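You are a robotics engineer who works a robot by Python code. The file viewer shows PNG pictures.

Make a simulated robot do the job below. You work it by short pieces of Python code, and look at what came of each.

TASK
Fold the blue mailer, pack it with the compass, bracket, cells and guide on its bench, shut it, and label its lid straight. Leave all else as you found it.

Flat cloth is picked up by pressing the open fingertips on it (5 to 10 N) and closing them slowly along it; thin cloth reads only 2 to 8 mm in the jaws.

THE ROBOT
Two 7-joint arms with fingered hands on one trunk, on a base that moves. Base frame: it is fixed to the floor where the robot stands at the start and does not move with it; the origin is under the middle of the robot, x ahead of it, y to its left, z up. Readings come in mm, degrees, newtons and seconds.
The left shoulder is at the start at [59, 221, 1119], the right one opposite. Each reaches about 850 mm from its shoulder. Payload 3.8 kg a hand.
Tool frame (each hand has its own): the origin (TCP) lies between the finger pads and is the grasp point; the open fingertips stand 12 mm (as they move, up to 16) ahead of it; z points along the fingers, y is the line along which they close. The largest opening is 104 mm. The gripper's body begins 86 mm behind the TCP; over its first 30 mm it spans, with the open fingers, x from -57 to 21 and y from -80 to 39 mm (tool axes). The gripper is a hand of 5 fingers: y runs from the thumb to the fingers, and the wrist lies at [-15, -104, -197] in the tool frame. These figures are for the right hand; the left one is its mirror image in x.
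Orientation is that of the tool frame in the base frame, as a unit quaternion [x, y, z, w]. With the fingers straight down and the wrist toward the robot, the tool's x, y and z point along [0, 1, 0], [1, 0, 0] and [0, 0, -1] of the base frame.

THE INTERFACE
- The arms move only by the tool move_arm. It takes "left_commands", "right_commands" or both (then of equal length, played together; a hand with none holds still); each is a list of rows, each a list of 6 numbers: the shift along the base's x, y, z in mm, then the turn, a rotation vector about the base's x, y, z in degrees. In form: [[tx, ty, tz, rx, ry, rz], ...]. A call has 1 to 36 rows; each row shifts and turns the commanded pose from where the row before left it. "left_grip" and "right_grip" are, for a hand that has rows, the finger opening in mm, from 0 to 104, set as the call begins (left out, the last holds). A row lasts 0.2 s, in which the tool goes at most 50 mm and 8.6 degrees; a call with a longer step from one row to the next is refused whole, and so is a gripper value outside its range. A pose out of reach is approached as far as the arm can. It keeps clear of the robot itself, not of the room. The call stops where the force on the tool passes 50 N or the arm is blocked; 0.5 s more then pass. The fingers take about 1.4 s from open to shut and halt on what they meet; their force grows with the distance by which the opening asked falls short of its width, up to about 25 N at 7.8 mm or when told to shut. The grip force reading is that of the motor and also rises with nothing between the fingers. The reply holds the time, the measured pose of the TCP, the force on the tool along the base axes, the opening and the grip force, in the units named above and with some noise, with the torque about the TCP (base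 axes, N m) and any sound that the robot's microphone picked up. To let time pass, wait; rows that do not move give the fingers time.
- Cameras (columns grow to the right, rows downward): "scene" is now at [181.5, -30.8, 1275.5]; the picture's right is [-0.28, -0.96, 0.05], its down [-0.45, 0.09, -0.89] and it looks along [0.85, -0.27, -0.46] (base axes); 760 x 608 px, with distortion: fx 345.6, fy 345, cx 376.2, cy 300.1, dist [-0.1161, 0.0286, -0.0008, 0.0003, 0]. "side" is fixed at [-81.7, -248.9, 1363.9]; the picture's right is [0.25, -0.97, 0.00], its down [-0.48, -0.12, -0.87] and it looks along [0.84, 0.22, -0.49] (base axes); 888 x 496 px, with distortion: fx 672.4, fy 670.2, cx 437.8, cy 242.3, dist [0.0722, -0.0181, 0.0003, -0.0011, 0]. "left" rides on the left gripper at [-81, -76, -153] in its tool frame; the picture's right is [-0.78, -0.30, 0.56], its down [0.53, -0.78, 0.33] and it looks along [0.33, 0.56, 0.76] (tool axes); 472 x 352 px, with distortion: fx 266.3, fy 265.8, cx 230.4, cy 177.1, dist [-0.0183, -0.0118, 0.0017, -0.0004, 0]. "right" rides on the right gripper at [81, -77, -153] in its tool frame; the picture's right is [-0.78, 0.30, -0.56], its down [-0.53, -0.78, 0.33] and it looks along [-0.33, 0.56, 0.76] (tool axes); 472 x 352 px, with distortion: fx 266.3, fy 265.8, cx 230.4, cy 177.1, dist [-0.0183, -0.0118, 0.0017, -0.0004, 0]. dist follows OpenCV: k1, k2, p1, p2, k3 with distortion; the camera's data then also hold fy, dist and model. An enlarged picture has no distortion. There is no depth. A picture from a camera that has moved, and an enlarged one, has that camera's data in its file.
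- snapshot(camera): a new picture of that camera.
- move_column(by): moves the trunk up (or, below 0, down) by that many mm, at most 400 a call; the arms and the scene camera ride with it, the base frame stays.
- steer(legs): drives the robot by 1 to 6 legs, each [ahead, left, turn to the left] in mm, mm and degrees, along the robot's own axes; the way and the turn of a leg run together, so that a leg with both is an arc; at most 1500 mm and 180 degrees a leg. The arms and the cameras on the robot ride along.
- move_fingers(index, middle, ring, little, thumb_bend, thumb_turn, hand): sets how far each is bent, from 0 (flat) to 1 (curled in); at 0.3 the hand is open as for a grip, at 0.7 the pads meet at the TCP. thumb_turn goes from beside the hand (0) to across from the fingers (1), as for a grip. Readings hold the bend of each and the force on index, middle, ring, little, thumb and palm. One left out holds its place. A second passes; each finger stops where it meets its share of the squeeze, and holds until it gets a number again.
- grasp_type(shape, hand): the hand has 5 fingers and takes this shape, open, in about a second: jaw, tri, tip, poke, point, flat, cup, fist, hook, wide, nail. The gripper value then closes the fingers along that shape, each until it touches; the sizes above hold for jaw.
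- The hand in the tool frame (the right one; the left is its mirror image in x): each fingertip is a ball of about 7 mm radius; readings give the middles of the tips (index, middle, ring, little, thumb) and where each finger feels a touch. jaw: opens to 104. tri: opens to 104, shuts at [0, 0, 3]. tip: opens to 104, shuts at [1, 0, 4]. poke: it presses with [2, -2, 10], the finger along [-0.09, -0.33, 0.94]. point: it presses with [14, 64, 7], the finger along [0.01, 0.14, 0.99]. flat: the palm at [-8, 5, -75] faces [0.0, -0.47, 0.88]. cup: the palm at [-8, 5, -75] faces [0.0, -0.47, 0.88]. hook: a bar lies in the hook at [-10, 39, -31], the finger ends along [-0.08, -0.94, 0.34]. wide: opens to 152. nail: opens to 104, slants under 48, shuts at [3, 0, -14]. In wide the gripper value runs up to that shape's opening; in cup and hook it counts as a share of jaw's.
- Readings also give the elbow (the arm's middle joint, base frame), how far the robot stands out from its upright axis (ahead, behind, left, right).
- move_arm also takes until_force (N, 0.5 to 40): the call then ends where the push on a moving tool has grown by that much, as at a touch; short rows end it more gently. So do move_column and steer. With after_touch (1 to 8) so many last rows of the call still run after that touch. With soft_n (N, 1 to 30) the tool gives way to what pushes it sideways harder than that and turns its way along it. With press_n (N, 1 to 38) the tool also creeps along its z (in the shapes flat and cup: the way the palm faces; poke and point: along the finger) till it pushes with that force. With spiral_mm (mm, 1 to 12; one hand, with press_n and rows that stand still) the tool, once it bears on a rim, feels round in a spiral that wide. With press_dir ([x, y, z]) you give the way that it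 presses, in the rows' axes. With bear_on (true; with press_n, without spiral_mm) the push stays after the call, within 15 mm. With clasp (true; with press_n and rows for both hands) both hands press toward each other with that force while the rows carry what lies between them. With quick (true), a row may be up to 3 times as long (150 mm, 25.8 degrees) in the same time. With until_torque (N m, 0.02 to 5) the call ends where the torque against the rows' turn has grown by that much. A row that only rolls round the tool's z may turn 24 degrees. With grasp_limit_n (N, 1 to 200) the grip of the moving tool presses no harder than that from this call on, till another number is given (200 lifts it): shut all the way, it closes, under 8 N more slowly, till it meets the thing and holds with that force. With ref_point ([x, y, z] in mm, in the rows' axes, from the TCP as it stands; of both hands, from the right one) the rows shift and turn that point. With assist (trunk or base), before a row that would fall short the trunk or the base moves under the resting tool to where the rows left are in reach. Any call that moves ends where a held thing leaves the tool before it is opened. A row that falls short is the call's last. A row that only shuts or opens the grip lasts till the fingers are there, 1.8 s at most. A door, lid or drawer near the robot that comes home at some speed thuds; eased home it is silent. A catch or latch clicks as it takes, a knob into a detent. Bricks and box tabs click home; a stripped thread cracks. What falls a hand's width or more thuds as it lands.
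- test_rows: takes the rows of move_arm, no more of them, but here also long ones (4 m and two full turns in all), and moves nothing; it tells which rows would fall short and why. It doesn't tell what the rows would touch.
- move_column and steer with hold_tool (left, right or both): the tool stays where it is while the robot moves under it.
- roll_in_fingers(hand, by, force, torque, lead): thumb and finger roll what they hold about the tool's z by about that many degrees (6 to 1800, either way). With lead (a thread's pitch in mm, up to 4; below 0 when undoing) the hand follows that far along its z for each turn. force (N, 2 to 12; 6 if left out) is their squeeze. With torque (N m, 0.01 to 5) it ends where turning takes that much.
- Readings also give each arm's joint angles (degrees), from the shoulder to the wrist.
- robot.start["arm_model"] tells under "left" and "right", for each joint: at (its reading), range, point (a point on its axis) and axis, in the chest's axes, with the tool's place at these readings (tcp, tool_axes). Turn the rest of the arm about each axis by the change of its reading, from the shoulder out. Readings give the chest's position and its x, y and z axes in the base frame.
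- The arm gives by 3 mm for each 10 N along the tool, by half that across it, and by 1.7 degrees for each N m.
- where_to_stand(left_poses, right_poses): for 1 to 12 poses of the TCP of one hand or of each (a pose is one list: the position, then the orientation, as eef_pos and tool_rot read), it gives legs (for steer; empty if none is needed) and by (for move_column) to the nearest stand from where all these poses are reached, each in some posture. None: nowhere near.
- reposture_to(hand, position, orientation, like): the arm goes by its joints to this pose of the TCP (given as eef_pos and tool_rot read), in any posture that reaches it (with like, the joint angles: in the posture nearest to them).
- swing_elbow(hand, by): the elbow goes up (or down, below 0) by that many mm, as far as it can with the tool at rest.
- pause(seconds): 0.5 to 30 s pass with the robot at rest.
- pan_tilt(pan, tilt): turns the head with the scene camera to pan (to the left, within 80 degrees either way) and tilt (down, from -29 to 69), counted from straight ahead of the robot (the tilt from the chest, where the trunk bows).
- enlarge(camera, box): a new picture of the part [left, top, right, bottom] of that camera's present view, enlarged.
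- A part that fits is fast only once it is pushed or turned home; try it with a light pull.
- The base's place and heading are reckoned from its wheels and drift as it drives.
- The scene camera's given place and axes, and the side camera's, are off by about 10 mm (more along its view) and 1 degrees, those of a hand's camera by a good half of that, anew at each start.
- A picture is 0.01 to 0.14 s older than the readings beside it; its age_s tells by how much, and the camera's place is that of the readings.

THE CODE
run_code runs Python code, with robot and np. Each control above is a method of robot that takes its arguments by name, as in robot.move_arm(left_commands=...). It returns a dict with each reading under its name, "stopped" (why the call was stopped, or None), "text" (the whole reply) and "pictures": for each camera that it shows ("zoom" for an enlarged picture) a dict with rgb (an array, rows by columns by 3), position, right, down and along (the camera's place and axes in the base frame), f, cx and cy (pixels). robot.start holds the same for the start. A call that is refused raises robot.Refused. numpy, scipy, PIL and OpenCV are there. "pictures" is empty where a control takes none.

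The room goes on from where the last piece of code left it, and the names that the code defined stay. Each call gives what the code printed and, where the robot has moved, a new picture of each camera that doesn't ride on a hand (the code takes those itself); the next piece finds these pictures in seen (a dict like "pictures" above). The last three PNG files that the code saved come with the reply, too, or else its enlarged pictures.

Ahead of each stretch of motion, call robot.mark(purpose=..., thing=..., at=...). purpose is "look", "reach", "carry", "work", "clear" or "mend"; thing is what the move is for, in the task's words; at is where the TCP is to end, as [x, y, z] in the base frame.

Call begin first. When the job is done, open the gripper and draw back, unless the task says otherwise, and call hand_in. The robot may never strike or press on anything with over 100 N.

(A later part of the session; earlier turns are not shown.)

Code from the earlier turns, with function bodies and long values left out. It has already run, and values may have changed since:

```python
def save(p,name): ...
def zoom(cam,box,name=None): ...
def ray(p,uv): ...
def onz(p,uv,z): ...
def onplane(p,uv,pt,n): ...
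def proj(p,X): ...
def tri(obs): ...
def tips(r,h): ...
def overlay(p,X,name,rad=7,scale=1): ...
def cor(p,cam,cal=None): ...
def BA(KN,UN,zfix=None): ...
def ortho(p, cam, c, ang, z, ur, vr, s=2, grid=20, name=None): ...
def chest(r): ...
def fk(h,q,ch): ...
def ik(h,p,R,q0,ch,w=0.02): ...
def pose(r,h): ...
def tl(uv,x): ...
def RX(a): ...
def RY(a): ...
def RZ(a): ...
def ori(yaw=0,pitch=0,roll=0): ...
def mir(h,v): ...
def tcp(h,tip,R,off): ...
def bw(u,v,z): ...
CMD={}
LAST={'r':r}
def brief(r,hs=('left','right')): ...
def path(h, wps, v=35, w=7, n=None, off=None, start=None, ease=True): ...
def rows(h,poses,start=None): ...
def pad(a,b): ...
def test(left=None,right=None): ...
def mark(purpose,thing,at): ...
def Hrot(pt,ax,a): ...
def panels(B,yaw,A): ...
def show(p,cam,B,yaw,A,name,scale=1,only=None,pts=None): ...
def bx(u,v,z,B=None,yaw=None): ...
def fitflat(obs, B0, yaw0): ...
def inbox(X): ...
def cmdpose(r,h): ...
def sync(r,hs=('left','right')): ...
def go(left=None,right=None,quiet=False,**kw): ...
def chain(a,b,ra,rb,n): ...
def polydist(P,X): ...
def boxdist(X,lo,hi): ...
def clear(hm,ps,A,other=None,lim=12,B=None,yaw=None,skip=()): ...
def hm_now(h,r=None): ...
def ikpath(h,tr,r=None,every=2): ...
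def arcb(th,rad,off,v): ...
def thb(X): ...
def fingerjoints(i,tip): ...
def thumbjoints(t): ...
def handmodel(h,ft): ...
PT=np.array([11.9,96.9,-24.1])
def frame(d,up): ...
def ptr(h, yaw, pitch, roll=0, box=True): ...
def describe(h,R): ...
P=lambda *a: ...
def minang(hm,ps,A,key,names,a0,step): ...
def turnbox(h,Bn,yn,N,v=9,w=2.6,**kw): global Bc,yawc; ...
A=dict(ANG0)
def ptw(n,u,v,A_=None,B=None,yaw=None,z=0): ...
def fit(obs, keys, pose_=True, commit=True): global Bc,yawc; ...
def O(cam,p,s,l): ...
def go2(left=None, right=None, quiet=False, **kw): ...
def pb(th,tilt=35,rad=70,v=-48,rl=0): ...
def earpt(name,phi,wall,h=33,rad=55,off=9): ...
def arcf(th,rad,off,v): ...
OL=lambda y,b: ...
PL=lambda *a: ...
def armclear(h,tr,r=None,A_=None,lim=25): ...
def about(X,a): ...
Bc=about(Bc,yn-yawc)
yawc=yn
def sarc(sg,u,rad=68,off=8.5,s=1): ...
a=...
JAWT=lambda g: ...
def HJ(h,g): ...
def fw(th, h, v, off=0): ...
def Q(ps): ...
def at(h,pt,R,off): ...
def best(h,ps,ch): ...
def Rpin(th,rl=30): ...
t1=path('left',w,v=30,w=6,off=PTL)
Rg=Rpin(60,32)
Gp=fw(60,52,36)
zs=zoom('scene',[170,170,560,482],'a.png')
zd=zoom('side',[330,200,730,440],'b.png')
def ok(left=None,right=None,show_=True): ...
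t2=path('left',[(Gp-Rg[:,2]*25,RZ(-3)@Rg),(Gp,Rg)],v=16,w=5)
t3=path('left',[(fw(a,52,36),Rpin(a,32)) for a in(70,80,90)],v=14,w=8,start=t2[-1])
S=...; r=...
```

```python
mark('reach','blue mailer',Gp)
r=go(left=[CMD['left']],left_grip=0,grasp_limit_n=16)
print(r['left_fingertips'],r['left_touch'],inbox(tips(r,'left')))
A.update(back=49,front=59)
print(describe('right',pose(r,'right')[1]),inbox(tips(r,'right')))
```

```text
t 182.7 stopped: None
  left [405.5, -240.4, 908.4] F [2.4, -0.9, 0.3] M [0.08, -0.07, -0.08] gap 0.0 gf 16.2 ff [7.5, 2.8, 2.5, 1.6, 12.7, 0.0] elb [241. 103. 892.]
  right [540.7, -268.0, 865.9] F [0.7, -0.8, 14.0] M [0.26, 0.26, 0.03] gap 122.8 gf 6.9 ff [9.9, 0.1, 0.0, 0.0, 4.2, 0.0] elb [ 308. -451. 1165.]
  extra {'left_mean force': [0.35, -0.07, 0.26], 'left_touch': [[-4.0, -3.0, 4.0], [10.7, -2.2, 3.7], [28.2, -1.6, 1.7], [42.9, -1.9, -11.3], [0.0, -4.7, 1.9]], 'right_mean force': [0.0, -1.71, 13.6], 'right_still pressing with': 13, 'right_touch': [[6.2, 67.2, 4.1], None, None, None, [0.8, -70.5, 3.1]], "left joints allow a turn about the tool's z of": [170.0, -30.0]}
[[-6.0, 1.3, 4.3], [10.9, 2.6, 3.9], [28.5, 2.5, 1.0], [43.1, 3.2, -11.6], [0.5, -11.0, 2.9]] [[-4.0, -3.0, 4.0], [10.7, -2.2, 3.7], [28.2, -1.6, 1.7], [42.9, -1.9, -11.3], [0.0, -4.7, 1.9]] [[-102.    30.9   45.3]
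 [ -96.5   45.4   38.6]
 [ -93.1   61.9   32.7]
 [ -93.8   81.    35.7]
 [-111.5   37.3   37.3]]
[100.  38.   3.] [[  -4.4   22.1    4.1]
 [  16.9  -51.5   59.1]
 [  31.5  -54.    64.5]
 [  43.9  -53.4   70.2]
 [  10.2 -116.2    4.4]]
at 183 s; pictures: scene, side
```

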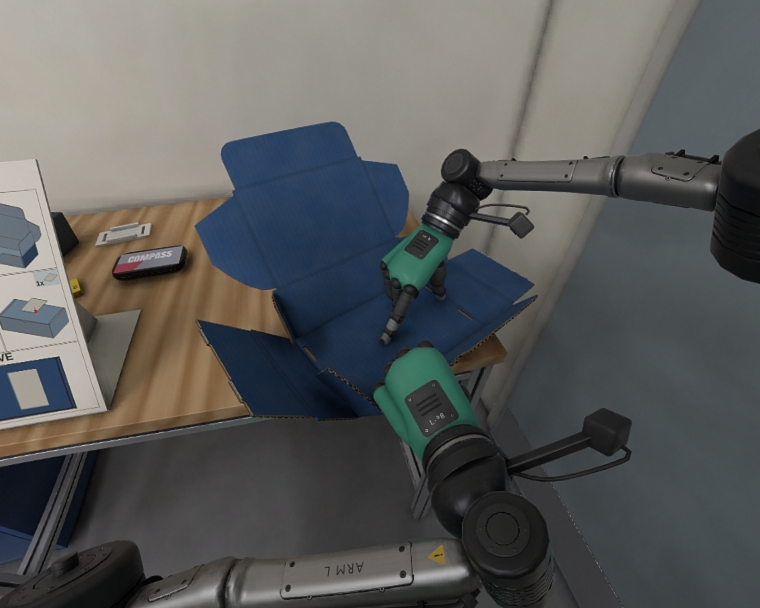

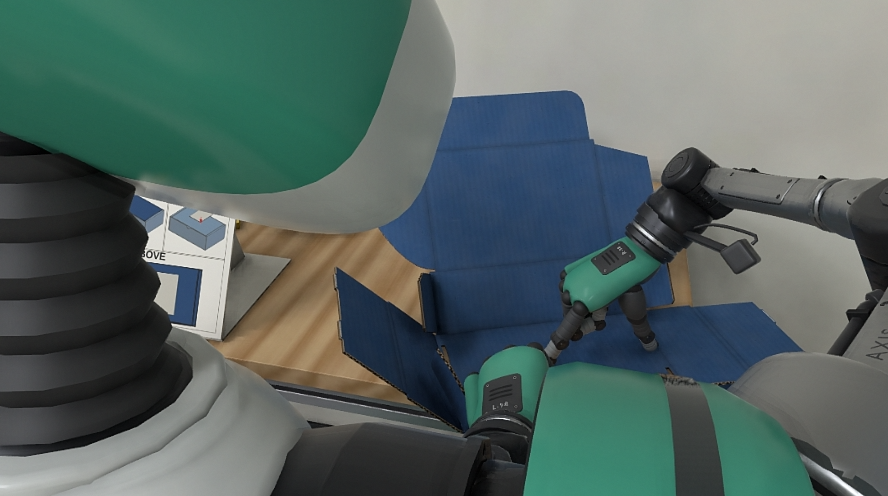

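```python
A.update(front=57); sync(r,['right']); CMD['right']=pose(r,'right')
ftR=[list(PT)]+[list(t) for t in r['right_fingertips'][1:]]
HRp=handmodel('right',ftR); HRn=hm_now('right')[0]; OTH=hm_now('left')
p0,R0r=CMD['right']
ta=path('right',[(p0+RZ(yawc)@[-8,-12,60],R0r),(bx(-35,-130,125),P(85,36))],v=35,w=7)
for i,ps in enumerate(ta): print(i,np.round(inbox(ps[0])),clear(HRn,ps,A,OTH,lim=20))
print('then',clear(HRp,ta[-1],A,OTH,lim=30),inbox(ta[-1][0]+ta[-1][1]@PT))
def ept(phi,off=9): return earpt('efr',phi,A['front'],h=32,rad=55,off=off)
tb=path('right',[(bx(-120,-150,125),P(62,26)),(bx(-140,-178,55),P(42,16)),(ept(0,22),P(34,10))],v=32,w=7,off=PT,start=ta[-1])
for i,ps in enumerate(tb): print(i,np.round(inbox(ps[0]+ps[1]@PT)),clear(HRp,ps,A,OTH,lim=20))
phs=[0,30,60,90,110,125]
tc=path('right',[(ept(a),P(34+a*.2,10+a*.06)) for a in phs],v=16,w=5,off=PT,start=tb[-1])
for i,ps in enumerate(tc):
    a=minang(HRp,ps,A,'efr',['efr'],0,2) if i<4 else minang(HRp,ps,A,'efr',['efr'],a,2)
    print(i,np.round(inbox(ps[0]+ps[1]@PT)),a,clear(HRp,ps,{**A,'efr':a},OTH,lim=14))
print(len(ta+tb+tc)); ok(right=ta+tb+tc); ikpath('right',ta+tb+tc,every=4)
```

```text
0 [  6. -45.  16.] base:thumbD10 sr:thumbD12 table:thumbD13
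1 [  3. -50.  41.] 
2 [ -2. -59.  68.] 
3 [-10. -76.  91.] 
4 [-20. -98. 109.] 
5 [ -30. -119.  120.] 
6 [ -35. -130.  125.] 
then  [-32.6 -33.5 153.2]
0 [-40. -44. 153.] 
1 [-55. -64. 152.] 
2 [-73. -87. 149.] 
3 [ -90. -110.  143.] 
4 [-107. -132.  135.] 
5 [-120. -149.  125.] 
6 [-128. -162.  111.] wallR:wrist4
7 [-135. -171.   91.] wallR:wrist-10
8 [-139. -177.   68.] efr:indexD15 wallR:wrist-18
9 [-137. -178.   44.] efr:indexD16 wallR:wrist-16
10 [-123. -178.   23.] efr:indexD15 wallR:wrist-7
11 [-115. -178.   13.] efr:indexD13 wallR:wrist-0
0 [-109. -178.   17.] 0 efr:indexD6 wallR:wrist2
1 [ -98. -177.   24.] 8 efr:indexD1 wallR:wrist6
2 [ -85. -176.   33.] 24 efr:indexD1 wallR:wrist7
3 [ -73. -171.   41.] 40 efr:indexD1 wallR:wrist13
4 [ -62. -161.   47.] 56 efr:indexD1
5 [ -56. -148.   52.] 72 efr:indexD0
6 [ -51. -133.   55.] 88 efr:indexD0
7 [ -50. -118.   55.] 104 efr:indexD0
8 [ -52. -105.   54.] 118 efr:indexD1
9 [-54. -98.  53.] 126 efr:indexD1
29
29 rows: every row is in reach
   0 [ -63.  144.   51.   68.  153.  -77. -108.] 1.1 elb [ 302. -451. 1177.]
   4 [ -53.  136.   51.   68.  154.  -86. -103.] 0.0 elb [ 268. -484. 1209.]
   8 [ -49.  125.   48.   68.  154.  -87. -101.] 0.0 elb [ 228. -524. 1202.]
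   12 [-46. 104.  45.  71. 152. -84. -99.] 0.0 elb [ 146. -576. 1156.]
   16 [ -49.   86.   38.   81.  159.  -64. -102.] 0.0 elb [  68. -591. 1100.]
   20 [ -2.  79.  -6.  80. 154. -58. -99.] 0.0 elb [  74. -584. 1056.]
   24 [ 36.  66. -23.  71. 130. -77. -87.] 0.0 elb [ 139. -561. 1017.]
   28 [ 42.  63. -28.  73. 124. -83. -86.] 0.0 elb [ 159. -551. 1012.]
at 183 s; pictures: scene, side
```

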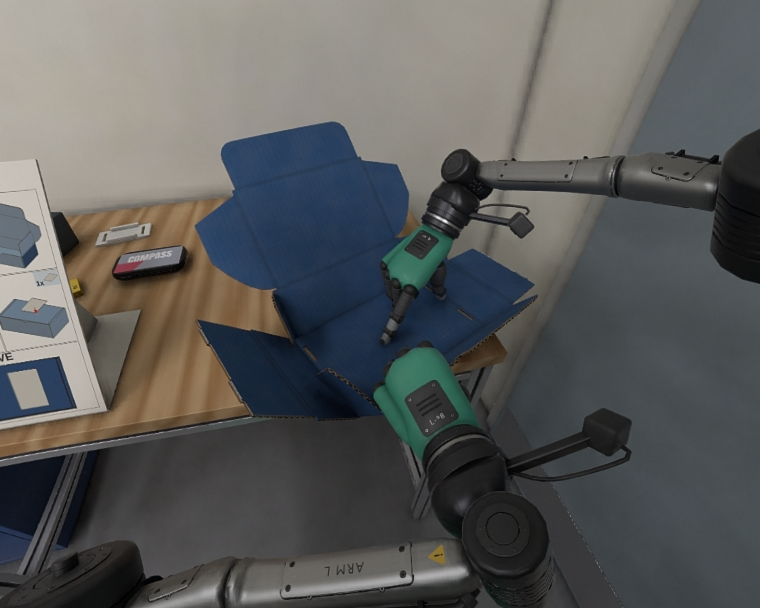

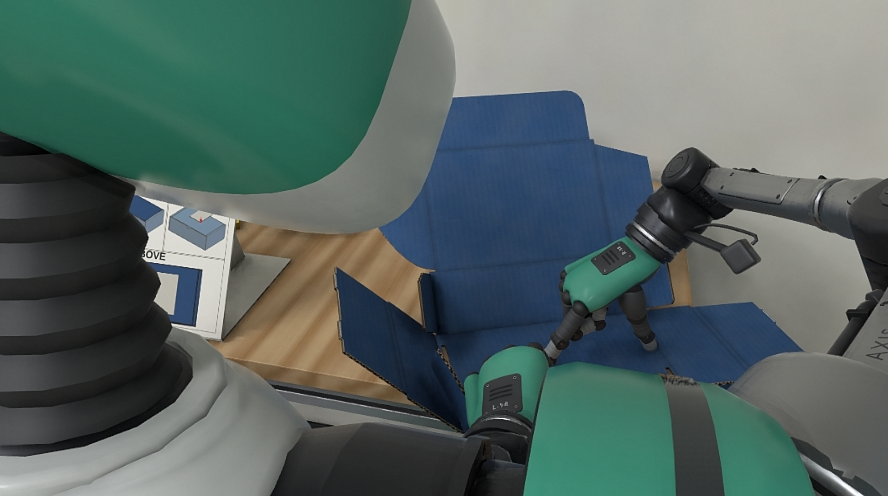

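```python
ta=path('right',[(p0+RZ(yawc)@[-6,-10,60],R0r),(bx(-40,-125,122),P(72,36))],v=35,w=7)
for i,ps in enumerate(ta): print(i,np.round(inbox(ps[0])),clear(HRn,ps,A,OTH,lim=30))
print('then',clear(HRp,ta[-1],A,OTH,lim=30),inbox(ta[-1][0]+ta[-1][1]@PT))
tb=path('right',[(bx(-112,-135,125),P(38,26)),(bx(-140,-174,58),P(18,16)),(ept(0,20),P(14,9))],v=32,w=7.5,off=PT,start=ta[-1])
for i,ps in enumerate(tb): print(i,np.round(inbox(ps[0]+ps[1]@PT)),clear(HRp,ps,A,OTH,lim=35))
tc=path('right',[(ept(a),P(14+a*.32,9+a*.08)) for a in phs],v=16,w=5,off=PT,start=tb[-1])
for i,ps in enumerate(tc):
    a=minang(HRp,ps,A,'efr',['efr'],0,2) if i<4 else minang(HRp,ps,A,'efr',['efr'],a,2)
    print(i,np.round(inbox(ps[0]+ps[1]@PT)),a,clear(HRp,ps,{**A,'efr':a},OTH,lim=30))
print(len(ta+tb+tc)); ok(right=ta+tb+tc)
A3={**A,'efr':62}
td=path('right',[(ept(90),P(42,15)),(ept(52),P(26,10)),(bx(-92,-192,26),P(12,3)),(bx(-98,-196,-14),P(6,-4)),(bx(-58,-194,-16),P(6,-6))],v=24,w=7,off=PT,start=tc[-1])
for i,ps in enumerate(td): print(i,np.round(inbox(ps[0]+ps[1]@PT)),clear(HRp,ps,A3,OTH,lim=25))
te=path('right',[(sarc(a,-52+a*.08,rad=69-a*.03,s=-1),P(6+a*.32,-6+a*.12)) for a in[8,20,40,60,80,95,106]],v=14,w=5,off=PT,start=td[-1])
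for i,ps in enumerate(te):
    a=minang(HRp,ps,A3,'sr',['sr','ir'],0 if i<4 else a,1)
    print(i,np.round(inbox(ps[0]+ps[1]@PT)),a,clear(HRp,ps,{**A3,'sr':a,'efr':max(62,a+12),'ebr':max(68,a+12)},OTH,lim=25))
```

```text
0 [  6. -46.  17.] base:thumbD11 ebr:thumb26 sr:thumbD13 table:thumbD14
1 [  4. -49.  43.] ebr:thumbD24
2 [ -2. -59.  73.] 
3 [-11. -75.  96.] 
4 [-20. -91. 110.] 
5 [ -29. -106.  117.] 
6 [ -36. -118.  121.] 
7 [ -40. -125.  122.] 
then  [-15.9 -31.5 150.2]
0 [-26. -42. 150.] 
1 [-45. -61. 148.] 
2 [-67. -84. 144.] 
3 [ -87. -105.  138.] 
4 [-103. -124.  130.] 
5 [-117. -141.  121.] 
6 [-128. -157.  103.] 
7 [-137. -170.   78.] efr:indexD18 wallR:wrist35
8 [-138. -175.   47.] efr:indexD14
9 [-123. -177.   25.] efr:indexD14
10 [-113. -177.   14.] efr:indexD11 sr:indexD28
0 [-107. -178.   18.] 0 efr:indexD5 sr:indexD25
1 [ -96. -177.   25.] 10 efr:indexD1 sr:indexD23
2 [ -87. -177.   32.] 22 efr:indexD1 sr:indexD25
3 [ -78. -173.   38.] 34 efr:indexD1
4 [ -67. -166.   44.] 48 efr:indexD0
5 [ -59. -156.   50.] 62 efr:indexD0
6 [ -54. -143.   54.] 78 efr:indexD1 sr:middleP30
7 [ -50. -130.   55.] 92 efr:indexD1 sr:middleP29
8 [ -50. -116.   55.] 106 efr:indexD0 sr:middleM29
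9 [ -52. -104.   54.] 118 efr:indexD0 sr:middleM29
10 [-54. -98.  53.] 126 front:indexP30 efr:indexD1 sr:middleM28
30
30 rows: every row is in reach
0 [ -52. -107.   54.] efr:indexP-11
1 [ -49. -122.   55.] efr:indexM-9
2 [ -52. -136.   55.] efr:indexM-10
3 [ -58. -148.   52.] efr:indexD-8
4 [ -63. -161.   47.] efr:indexD7
5 [ -73. -174.   41.] efr:indexD24
6 [ -86. -187.   34.] 
7 [ -94. -193.   18.] sr:indexD16 ir:indexD23
8 [ -97. -195.   -4.] sr:indexD9 ir:indexD17
9 [ -87. -196.  -15.] sr:indexD7 ir:indexD14
10 [ -68. -195.  -16.] sr:indexD3 ir:indexD10
11 [ -58. -194.  -16.] sr:indexM2 ir:indexM8
0 [ -55. -195.  -11.] 3 sr:indexM0 ir:indexM7
1 [ -51. -195.    0.] 12 sr:indexM0 ir:indexM5
2 [ -50. -193.   14.] 0 sr:indexD7 ir:indexM12
3 [ -49. -188.   27.] 0 sr:indexD20 ir:middleP21
4 [ -49. -181.   39.] 0 efr:indexD20 sr:middleP17 ir:middleP16
5 [ -48. -171.   49.] 0 efr:indexD9 sr:middleP15 ir:middleP17
6 [ -47. -160.   57.] 0 efr:indexD-3 sr:middleP18 ir:middleP20
7 [ -46. -147.   62.] 0 efr:indexD-8 sr:middleP22 ir:ringP23
8 [ -45. -133.   65.] 0 efr:indexM-10 sr:ringP24
9 [ -44. -122.   65.] 0 efr:indexP-9 sr:ringM23
10 [ -44. -116.   64.] 0 efr:indexP-8 sr:ringM23
at 183 s; pictures: scene, side
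```

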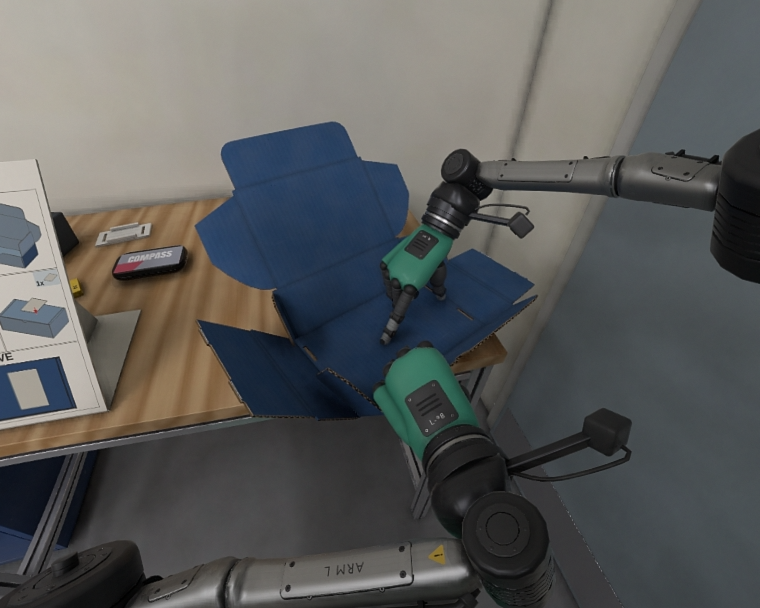

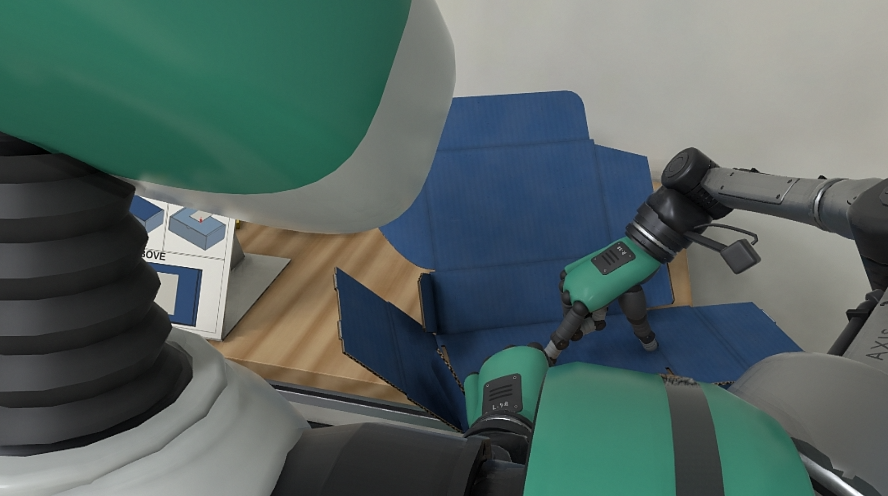

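```python
mark('reach','blue mailer',tb[-1][0]); r=go2(right=ta)
r=robot.move_fingers(index=0.0,hand='right'); LAST['r']=r; print(r['right_fingertips'],r['left_finger forces'])
z=zoom('scene',[280,200,560,424]); show(z,'scene',Bc,yawc,A,'a.png')
```

```text
right off by [   8.    86.5 -107. ]
t 183.7 stopped: stopped in row 3 (right hand): the held thing left the tool; the commanded pose is now the measured one
  left [405.5, -240.2, 909.9] F [0.2, -0.2, 2.2] M [0.03, 0.01, -0.04] gap 0.0 gf 16.4 ff [10.7, 3.4, 1.9, 0.4, 15.9, 0.0] elb [242. 105. 894.]
  right [540.8, -274.2, 878.3] F [0.2, -0.7, -1.4] M [0.03, 0.02, 0.0] gap 117.6 gf 0.1 ff [0.0, 0.0, 0.0, 0.0, 0.0, 0.1] elb [ 304. -455. 1168.]
  extra {'left_touch': [[-2.4, -2.8, 3.6], [10.7, -3.5, 3.3], [26.7, -2.8, 0.0], [42.6, -3.9, -12.5], [-0.2, -6.6, 2.6]], "right joints allow a turn about the tool's z of": [80.0, -10.0], 'stopped in row 3 (right hand)': 'the held thing left the tool; the commanded pose is now the measured one'}
t 185.6 stopped: None
  left [405.0, -240.4, 909.7] F [-0.2, -0.4, 2.8] M [0.01, 0.01, -0.06] gap 0.0 gf 16.1 ff [10.4, 3.1, 2.2, 0.4, 15.4, 0.1] elb [244. 104. 896.]
  right [532.6, -358.8, 987.5] F [0.3, 0.0, 0.0] M [0.03, -0.02, 0.0] gap 117.5 gf 0.0 ff [0.0, 0.0, 0.1, 0.1, 0.0, 0.0] elb [ 218. -532. 1201.]
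  extra {'left_touch': [[-2.7, -3.3, 4.4], [11.5, -2.8, 4.3], [26.0, -3.3, 1.5], [44.3, -4.1, -12.2], [-0.5, -5.6, 2.9]], "right joints allow a turn about the tool's z of": [230.0, -70.0]}
[[9.3, 82.6, -9.6], [-9.9, -7.1, -56.5], [-24.4, -10.5, -61.8], [-36.8, -10.7, -67.4], [2.0, -68.9, -2.6]] [10.7, 2.6, 2.1, 0.7, 15.3, 0.0]
at 187 s; pictures: scene, side, a.png
```

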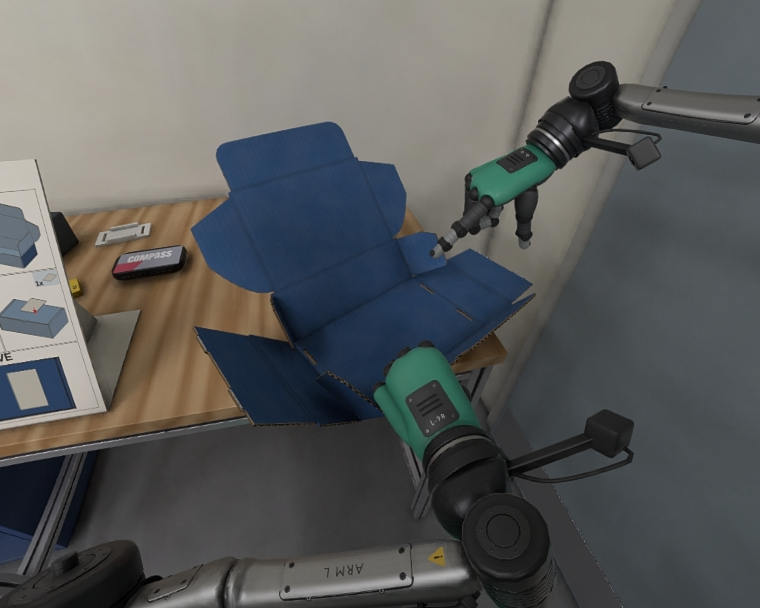

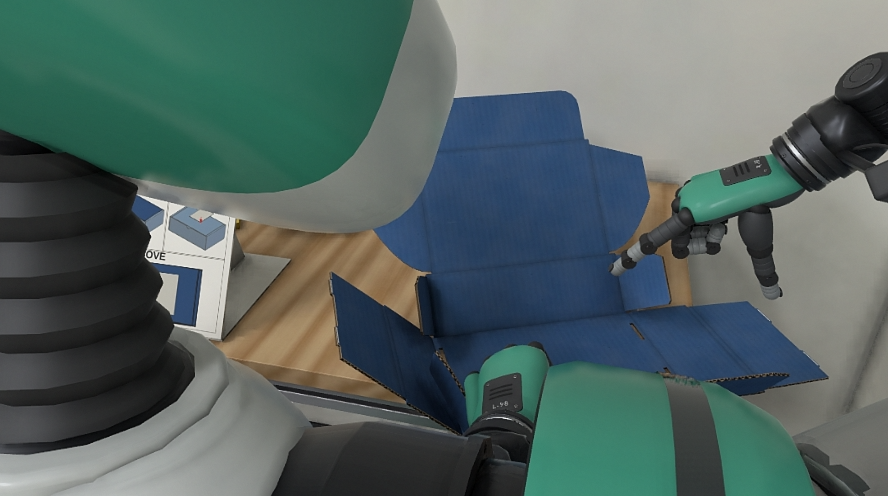

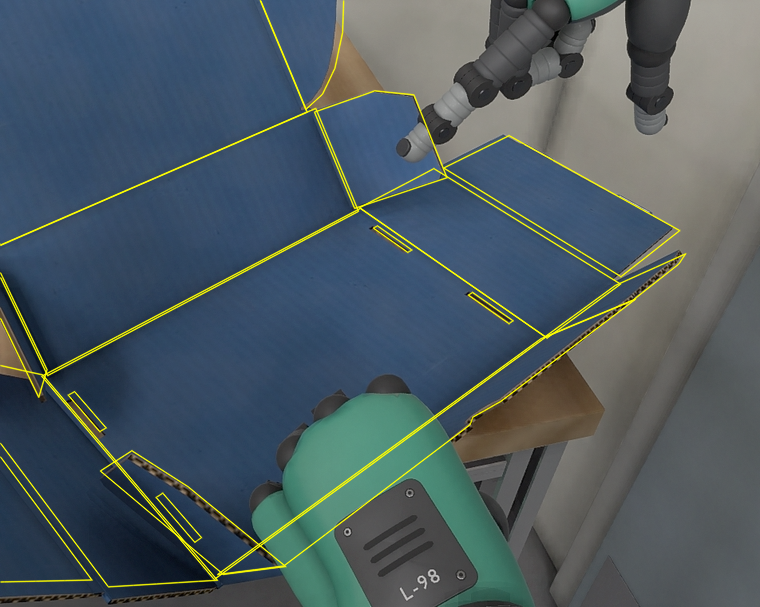

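```python
s=robot.snapshot(camera='left'); print(s.keys()); print(s.get('right_fingertips'))
z1=zoom('scene',[380,220,560,364],'a.png'); z2=zoom('scene',[180,270,400,446],'b.png'); z3=zoom('side',[590,240,850,400],'c.png')
```

```text
dict_keys(['stopped', 'text', 'taken', 'pictures'])
None
at 187 s; pictures: a.png, b.png, c.png
```

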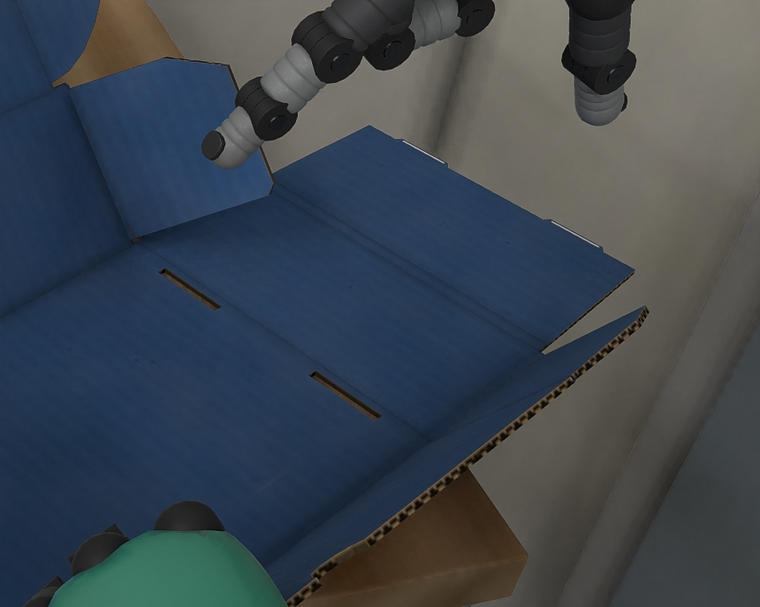

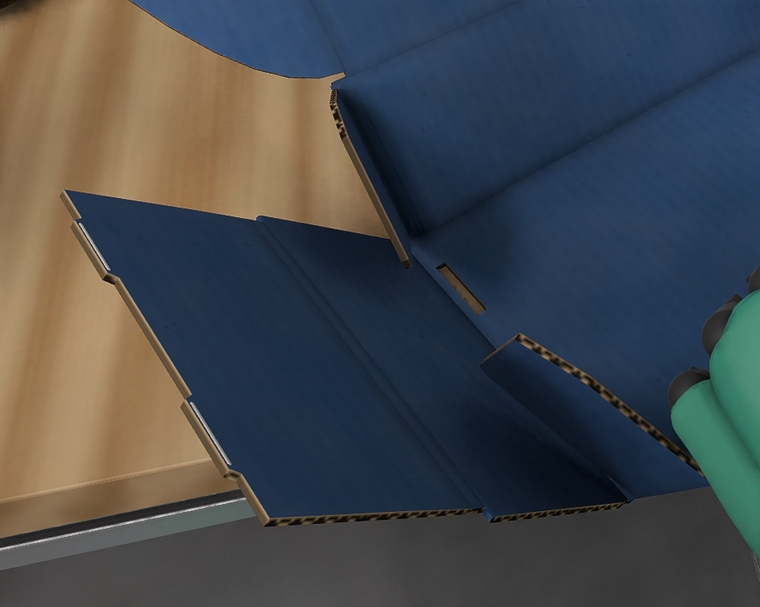

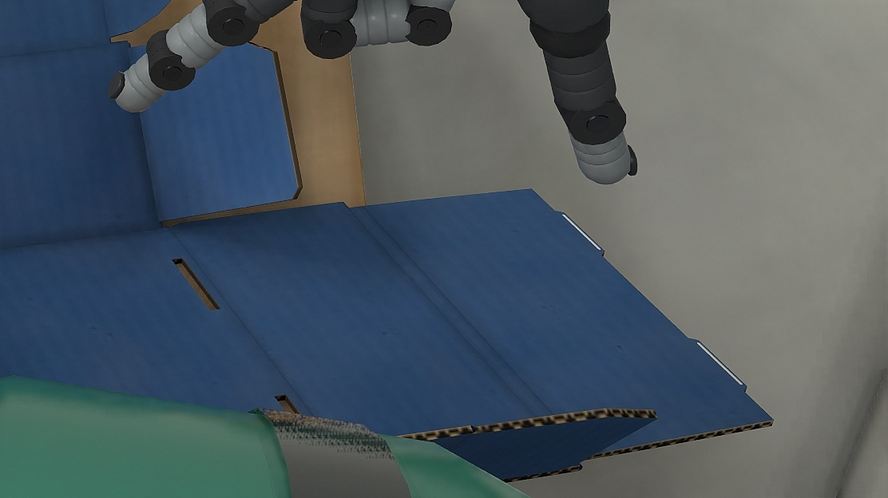

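```python
obs=O('scene',z1,1,[(190,289,'base',42,-119),(346,395,'base',-42,-119),(370,126,'ir',74,-284),(634,270,'ir',-74,-284),(645,306,'efr',-139,-197)])
obs+=O('scene',z2,1,[(462,289,'base',42,119),(66,190,'il',74,284),(270,517,'il',-74,284),(262,216,'sl',80,203)])
obs+=O('side',z3,1,[(197,284,'base',42,-119),(531,189,'ir',74,-284),(773,420,'ir',-74,-284),(654,410,'efr',-139,-197)])
fit(obs,['sl','sr','front'],commit=False)
print(tri([(cor(z1,'scene'),(634,270)),(cor(z3,'side'),(773,420))]),tri([(cor(z1,'scene'),(370,126)),(cor(z3,'side'),(531,189))]),tri([(cor(z1,'scene'),(190,289)),(cor(z3,'side'),(197,284))]))
tipw=tri([(cor(z1,'scene'),(226,148)),(cor(z3,'side'),(133,90))]); print(tipw, (tipw[0]-pose(r,'right')[0])@pose(r,'right')[1], r['right_bend'])
```

```text
fit [ 513.4 -229.6  863.3] 26.4 {'sl': np.float64(45.0), 'sr': np.float64(-0.1), 'front': np.float64(58.4)} res [-0.1  0.1 -0.2  0.4 -0.8 -0.1  1.2  1.   0.7 -0.3 -0.1 -1.  -0.3 -0.4  0.4  0.7 -0.2 -0.3 -0.7 -0.2 -0.7 -0.9  0.4  0.3  0.7 -0.3]
(array([ 575.6, -517.3,  861.8]), [0.3, 0.3]) (array([ 705.9, -452.3,  862.2]), [0.3, 0.3]) (array([ 605.6, -318.5,  861.9]), [0.0, 0.0])
(array([ 519.2, -279.5,  997.6]), [0.1, 0.1]) [ 8.3 80.1 -6.7] [0.12, 1.0, 1.0, 1.0, 0.17, 0.96]
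at 187 s; pictures: none, as the robot has not moved
```

```python
fit(obs,['sl','sr','front']); A['sr']=0
PT2=np.array([9,81.5,-8.5]); HRp=hm_now('right')[0]; OTH=hm_now('left'); sync(r,['right'])
tb=path('right',[(bx(-112,-135,122),P(38,20)),(bx(-140,-174,58),P(18,6)),(ept(0,20),P(14,-2))],v=32,w=7.5,off=PT2)
for i,ps in enumerate(tb): print(i,np.round(inbox(ps[0]+ps[1]@PT2)),clear(HRp,ps,A,OTH,lim=25))
tc=path('right',[(ept(a),P(14+a*.32,-2+a*.1)) for a in phs],v=16,w=5,off=PT2,start=tb[-1])
a=0
for i,ps in enumerate(tc):
    a=minang(HRp,ps,A,'efr',['efr'],a,2)
    print(i,np.round(inbox(ps[0]+ps[1]@PT2)),a,clear(HRp,ps,{**A,'efr':a},OTH,lim=20))
if ok(right=tb+tc):
    mark('reach','blue mailer',tb[-1][0]); r=go2(right=tb); print(r['right_fingertips'][0],inbox(tips(r,'right')[0]))
```

```text
fit [ 513.4 -229.6  863.3] 26.4 {'sl': np.float64(45.0), 'sr': np.float64(-0.1), 'front': np.float64(58.4)} res [-0.1  0.1 -0.2  0.4 -0.8 -0.1  1.2  1.   0.7 -0.3 -0.1 -1.  -0.3 -0.4  0.4  0.7 -0.2 -0.3 -0.7 -0.2 -0.7 -0.9  0.4  0.3  0.7 -0.3]
0 [-27. -54. 136.] 
1 [-46. -70. 135.] 
2 [-66. -88. 133.] 
3 [ -84. -105.  130.] 
4 [ -99. -120.  127.] 
5 [-112. -135.  122.] 
6 [-122. -149.  112.] 
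7 [-132. -162.   95.] 
8 [-138. -172.   73.] efr:indexD17
9 [-136. -175.   46.] efr:indexD15
10 [-122. -177.   25.] efr:indexD13
11 [-113. -178.   15.] efr:indexD11
0 [-107. -178.   19.] 0 efr:indexD4
1 [ -96. -177.   26.] 12 efr:indexD2
2 [ -86. -177.   32.] 24 efr:indexD2
3 [ -76. -173.   38.] 34 efr:indexD0
4 [ -66. -166.   44.] 50 efr:indexD1
5 [ -58. -156.   49.] 64 efr:indexD1
6 [ -53. -143.   53.] 78 efr:indexD0
7 [ -49. -130.   55.] 92 efr:indexD1
8 [ -49. -116.   54.] 106 efr:indexD0
9 [ -51. -104.   53.] 118 efr:indexD0
10 [-53. -98.  52.] 126 efr:indexD1
23 rows: every row is in reach
right off by [-1.6 -2.4 -3.3]
t 190.5 stopped: None
  left [405.0, -240.7, 909.5] F [0.3, -0.7, 3.1] M [0.05, -0.04, -0.07] gap 0.0 gf 16.3 ff [11.0, 2.7, 2.3, 0.6, 15.3, 0.0] elb [237. 104. 892.]
  right [448.5, -480.5, 815.6] F [-0.9, 0.4, -1.0] M [-0.01, -0.02, 0.0] gap 151.9 gf 0.0 ff [0.1, 0.0, 0.0, 0.0, 0.0, 0.1] elb [ -26. -520.  948.]
  extra {'left_touch': [[-2.6, -2.8, 3.8], [11.1, -2.6, 5.3], [28.1, -2.5, 0.4], [44.2, -4.3, -12.1], [0.4, -5.5, 2.5]], "right joints allow a turn about the tool's z of": [60.0, -130.0]}
[12.0, 96.4, -25.1] [-115.3 -176.7   34.5]
at 191 s; pictures: scene, side
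```

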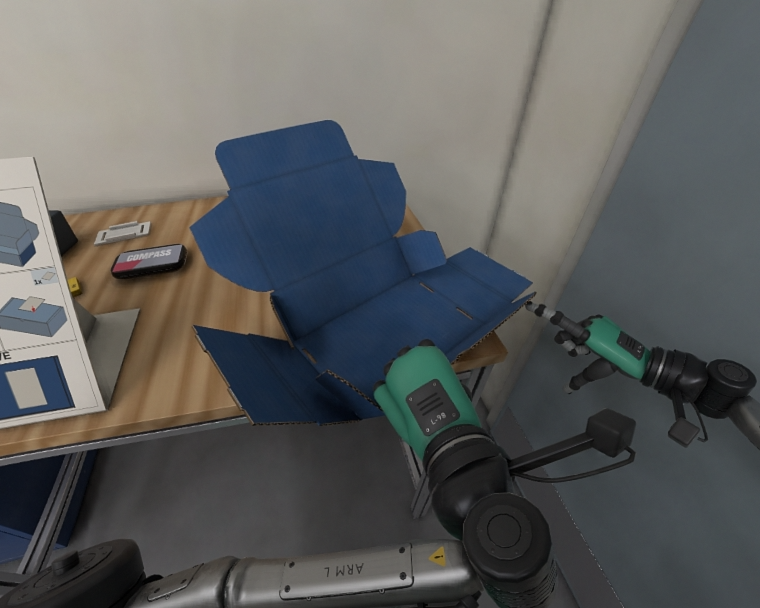

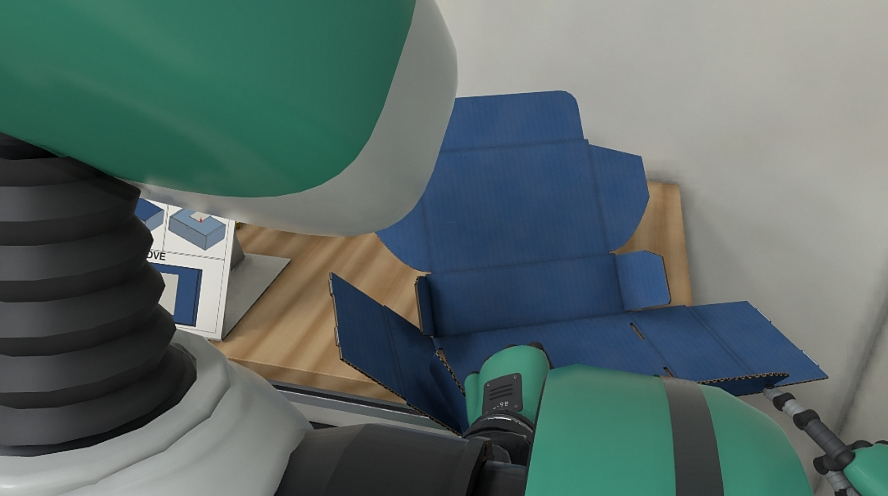

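```python
sync(r,['right']); HRp=hm_now('right')[0]
def ept(phi,off=9,h=34): return earpt('efr',phi,A['front'],h=h,rad=55,off=off)
tc=path('right',[(ept(a,h=34+max(0,12-a*.2)),P(14+a*.32,0+a*.13)) for a in [12,30,60,90,110,126]],v=16,w=5,off=PT)
a=0
for i,ps in enumerate(tc):
    a=minang(HRp,ps,A,'efr',['efr'],a,2)
    print(i,np.round(inbox(ps[0]+ps[1]@PT)),a,clear(HRp,ps,{**A,'efr':a},OTH,lim=20))
A3={**A,'efr':62}
td=path('right',[(ept(90),P(42,14)),(ept(52),P(26,10)),(bx(-92,-192,26),P(12,3)),(bx(-99,-196,-15),P(6,-4)),(bx(-58,-194,-17),P(6,-6))],v=22,w=7,off=PT,start=tc[-1])
if ok(right=tc+td):
    mark('work','blue mailer',tc[-1][0]); r=go2(right=tc); print(inbox(tips(r,'right')[0]))
    mark('reach','blue mailer',td[-1][0]); r=go2(right=td); print(inbox(tips(r,'right')[0]))
    A['efr']=62
    z=zoom('scene',[380,220,620,412]); show(z,'scene',Bc,yawc,A,'a.png')
    show(robot.snapshot(camera='right')['pictures']['right'],'right',Bc,yawc,A,'b.png',2)
```

```text
0 [-109. -178.   35.] 2 efr:indexD0
1 [ -98. -178.   38.] 14 efr:indexD1
2 [ -85. -176.   42.] 28 efr:indexD2
3 [ -74. -170.   46.] 40 efr:indexD0
4 [ -63. -162.   49.] 54 efr:indexD0
5 [ -57. -151.   52.] 68 efr:indexD1
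6 [ -52. -139.   55.] 82 efr:indexD1
7 [ -49. -127.   56.] 94 efr:indexD0
8 [ -50. -114.   56.] 108 efr:indexD0
9 [ -52. -103.   55.] 120 efr:indexD1
10 [-54. -97.  54.] 126 efr:indexD1
23 rows: every row is in reach
t 193.2 stopped: None
  left [407.0, -240.2, 908.9] F [0.2, 2.2, 2.2] M [-0.05, -0.05, 0.24] gap 0.0 gf 16.1 ff [18.7, 1.8, 0.0, 0.0, 18.4, 0.0] elb [240. 103. 892.]
  right [501.0, -422.4, 858.8] F [-0.7, -2.4, -1.7] M [0.0, 0.02, 0.0] gap 154.8 gf 1.8 ff [2.4, 0.0, 0.0, 0.1, 0.0, 0.0] elb [ 139. -554.  999.]
  extra {'left_touch': [[-9.3, 1.4, 5.5], [8.8, -4.7, 4.6], None, None, [-1.1, -4.6, 1.9]], 'right_touch': [[17.3, 107.8, -28.0], None, None, None, None], "right joints allow a turn about the tool's z of": [260.0, -100.0]}
[-59.9 -92.5  57.4]
right off by [-0.5  2.   2.3]
t 196.2 stopped: None
  left [407.4, -240.7, 908.8] F [0.4, 0.2, 0.1] M [-0.06, -0.03, 0.01] gap 0.0 gf 16.4 ff [7.9, 4.5, 1.7, 0.1, 14.0, 0.0] elb [239. 105. 896.]
  right [505.8, -460.4, 763.2] F [0.8, 0.1, -0.4] M [-0.02, -0.04, -0.03] gap 152.6 gf 0.0 ff [0.1, 0.1, 0.0, 0.0, 0.0, 0.0] elb [  13. -492.  903.]
  extra {'left_touch': [[-8.0, -1.6, 5.8], [9.8, -2.8, 3.4], [26.9, -3.5, 0.0], None, [1.8, -6.3, 1.4]], "right joints allow a turn about the tool's z of": [70.0, -130.0]}
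[ -58.3 -192.1  -13.6]
at 196 s; pictures: scene, side, a.png, b.png
```

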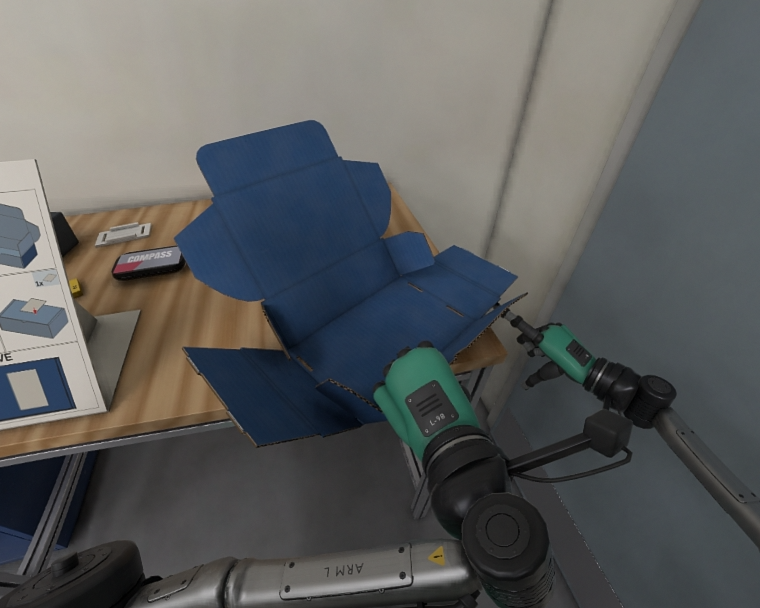

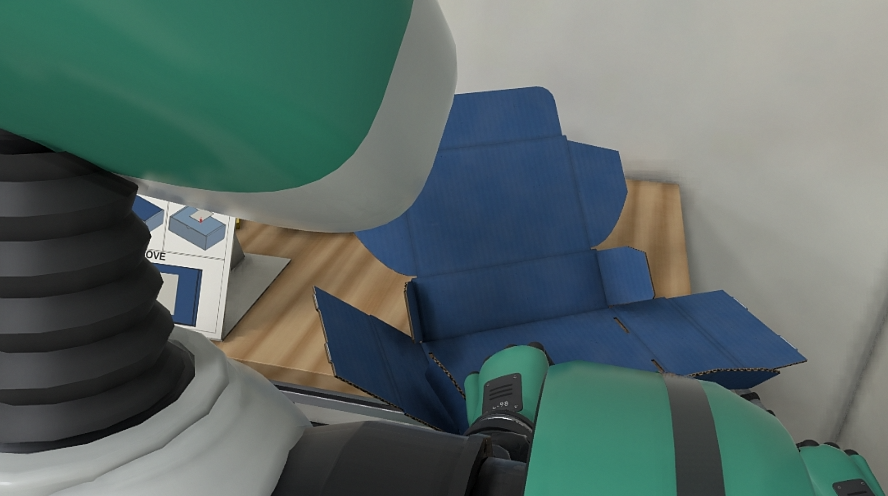

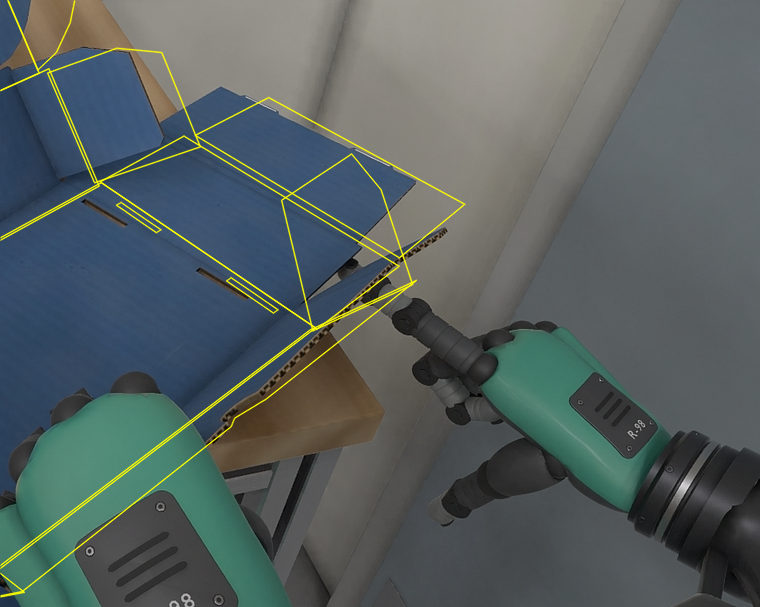

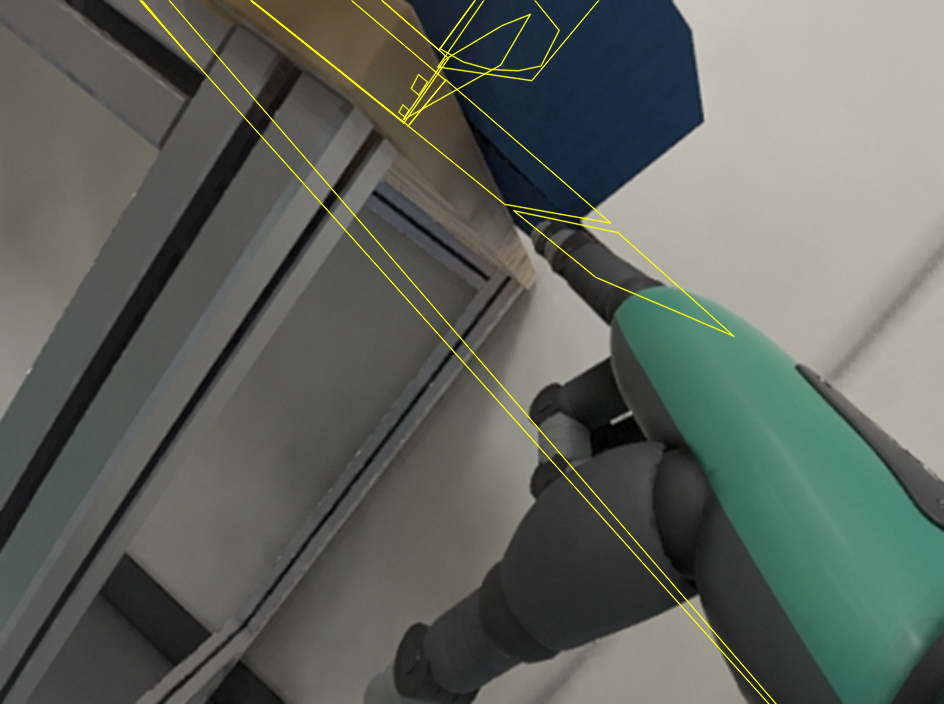

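```python
A['efr']=0
Bs,ys=Bc.copy(),yawc
piv=pose(r,'left')[0].copy(); piv[2]=Bc[2]
Bc=about(Bs,6.5); yawc=ys+6.5
z=zoom('scene',[170,200,560,512]); show(z,'scene',Bc,yawc,A,'a.png')
# planned state
yn=20.; Bn=about(Bs,yn-ys); print(Bn)
Bc,yawc=Bn,yn
WT=lambda yy:[[7,yy,-1-(yy-67)*.6],[-11,yy+1,0-(yy-67)*.6],[-29,yy+1,-3-(yy-67)*.6],[-45,yy-4,-23-(yy-67)*.6],[0,-yy-1,-2-(yy-67)*.6]]
for yy in(59,67,74):
  HW=handmodel('left',[mir('left',t) for t in (WT(yy) if yy>60 else JAWT(104))])
  for pit in(10,20,28):
    for uu in(-10,-25):
        R=ori(yawc-8,pit,-8); ps=at('left',bx(uu,15,7),R,[-2,yy,0-(yy-67)*.6 if yy>60 else 3.5])
        a=minang(HW,ps,A,'front',['front'],58,1)
        print(yy,pit,uu,'wall',a,'thumb',np.round(inbox(ps[0]+R@[0,-yy,-2])),clear(HW,ps,{**A,'front':a},lim=12),'| up:',clear(HW,ps,{**A,'front':90,'efl':88},lim=12))
```

```text
[ 513.9 -241.4  863.3]
59 10 -10 wall 79 thumb [-124.   30.   33.] base:middleD-2 front:thumb0 table:middleD1 | up: base:middleD-2 front:thumb8 table:middleD1
59 10 -25 wall 62 thumb [-139.   30.   33.] base:middleD-2 front:thumb1 table:middleD1 | up: base:middleD-2 table:middleD1
59 20 -10 wall 77 thumb [-118.   29.   53.] base:middleD-2 front:thumb0 table:middleD1 | up: base:middleD-2 front:thumb11 table:middleD1
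59 20 -25 wall 59 thumb [-133.   29.   53.] base:middleD-2 front:thumb0 table:middleD1 | up: base:middleD-2 table:middleD1
59 28 -10 wall 76 thumb [-111.   28.   67.] base:middleD-2 front:thumbD0 table:middleD1 | up: base:middleD-2 front:thumb12 table:middleD1
59 28 -25 wall 60 thumb [-126.   28.   67.] base:middleD-2 front:thumbD0 table:middleD1 | up: base:middleD-2 table:middleD1
67 10 -10 wall 62 thumb [-141.   32.   32.] base:middleD-1 front:thumb0 table:middleD1 | up: base:middleD-1 table:middleD1
67 10 -25 wall 58 thumb [-156.   32.   32.] base:middleD-1 front:thumb10 table:middleD1 | up: base:middleD-1 table:middleD1
67 20 -10 wall 58 thumb [-134.   31.   55.] base:middleD-2 front:thumbD1 table:middleD1 | up: base:middleD-2 table:middleD1
67 20 -25 wall 58 thumb [-149.   31.   55.] base:middleD-2 table:middleD1 | up: base:middleD-2 table:middleD1
67 28 -10 wall 58 thumb [-126.   30.   72.] base:middleD-2 front:thumbD2 table:middleD1 | up: base:middleD-2 table:middleD1
67 28 -25 wall 58 thumb [-141.   30.   72.] base:middleD-2 table:middleD1 | up: base:middleD-2 table:middleD1
74 10 -10 wall 58 thumb [-155.   33.   31.] base:middleD-1 front:thumb7 table:middleD1 | up: base:middleD-1 table:middleD1
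74 10 -25 wall 58 thumb [-170.   33.   31.] base:middleD-1 table:middleD1 | up: base:middleD-1 front:palm8 table:middleD1
74 20 -10 wall 58 thumb [-149.   32.   56.] base:middleD-2 table:middleD1 | up: base:middleD-2 table:middleD1
74 20 -25 wall 58 thumb [-164.   32.   56.] base:middleD-2 table:middleD1 | up: base:middleD-2 table:middleD1
74 28 -10 wall 58 thumb [-141.   31.   75.] base:middleD-2 table:middleD1 | up: base:middleD-2 table:middleD1
74 28 -25 wall 58 thumb [-156.   31.   75.] base:middleD-2 table:middleD1 | up: base:middleD-2 table:middleD1
at 196 s; pictures: a.png
```

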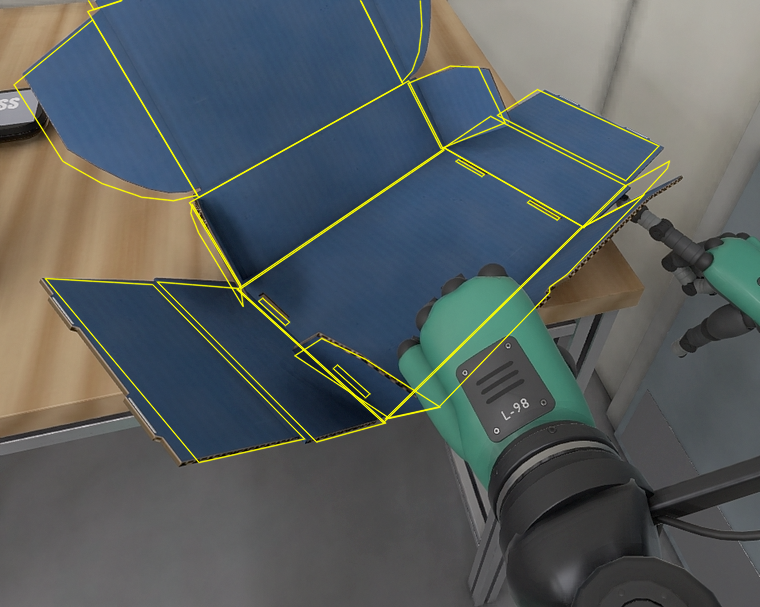

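```python
Bc=about(Bs,6.5); yawc=ys+6.5
z1=zoom('scene',[400,240,560,368],'a.png'); z3=zoom('side',[600,270,830,400],'b.png'); z4=robot.snapshot(camera='left')['pictures']['left']; show(z4,'left',Bc,yawc,A,'c.png',2)
```

```text
at 196 s; pictures: a.png, b.png, c.png
```

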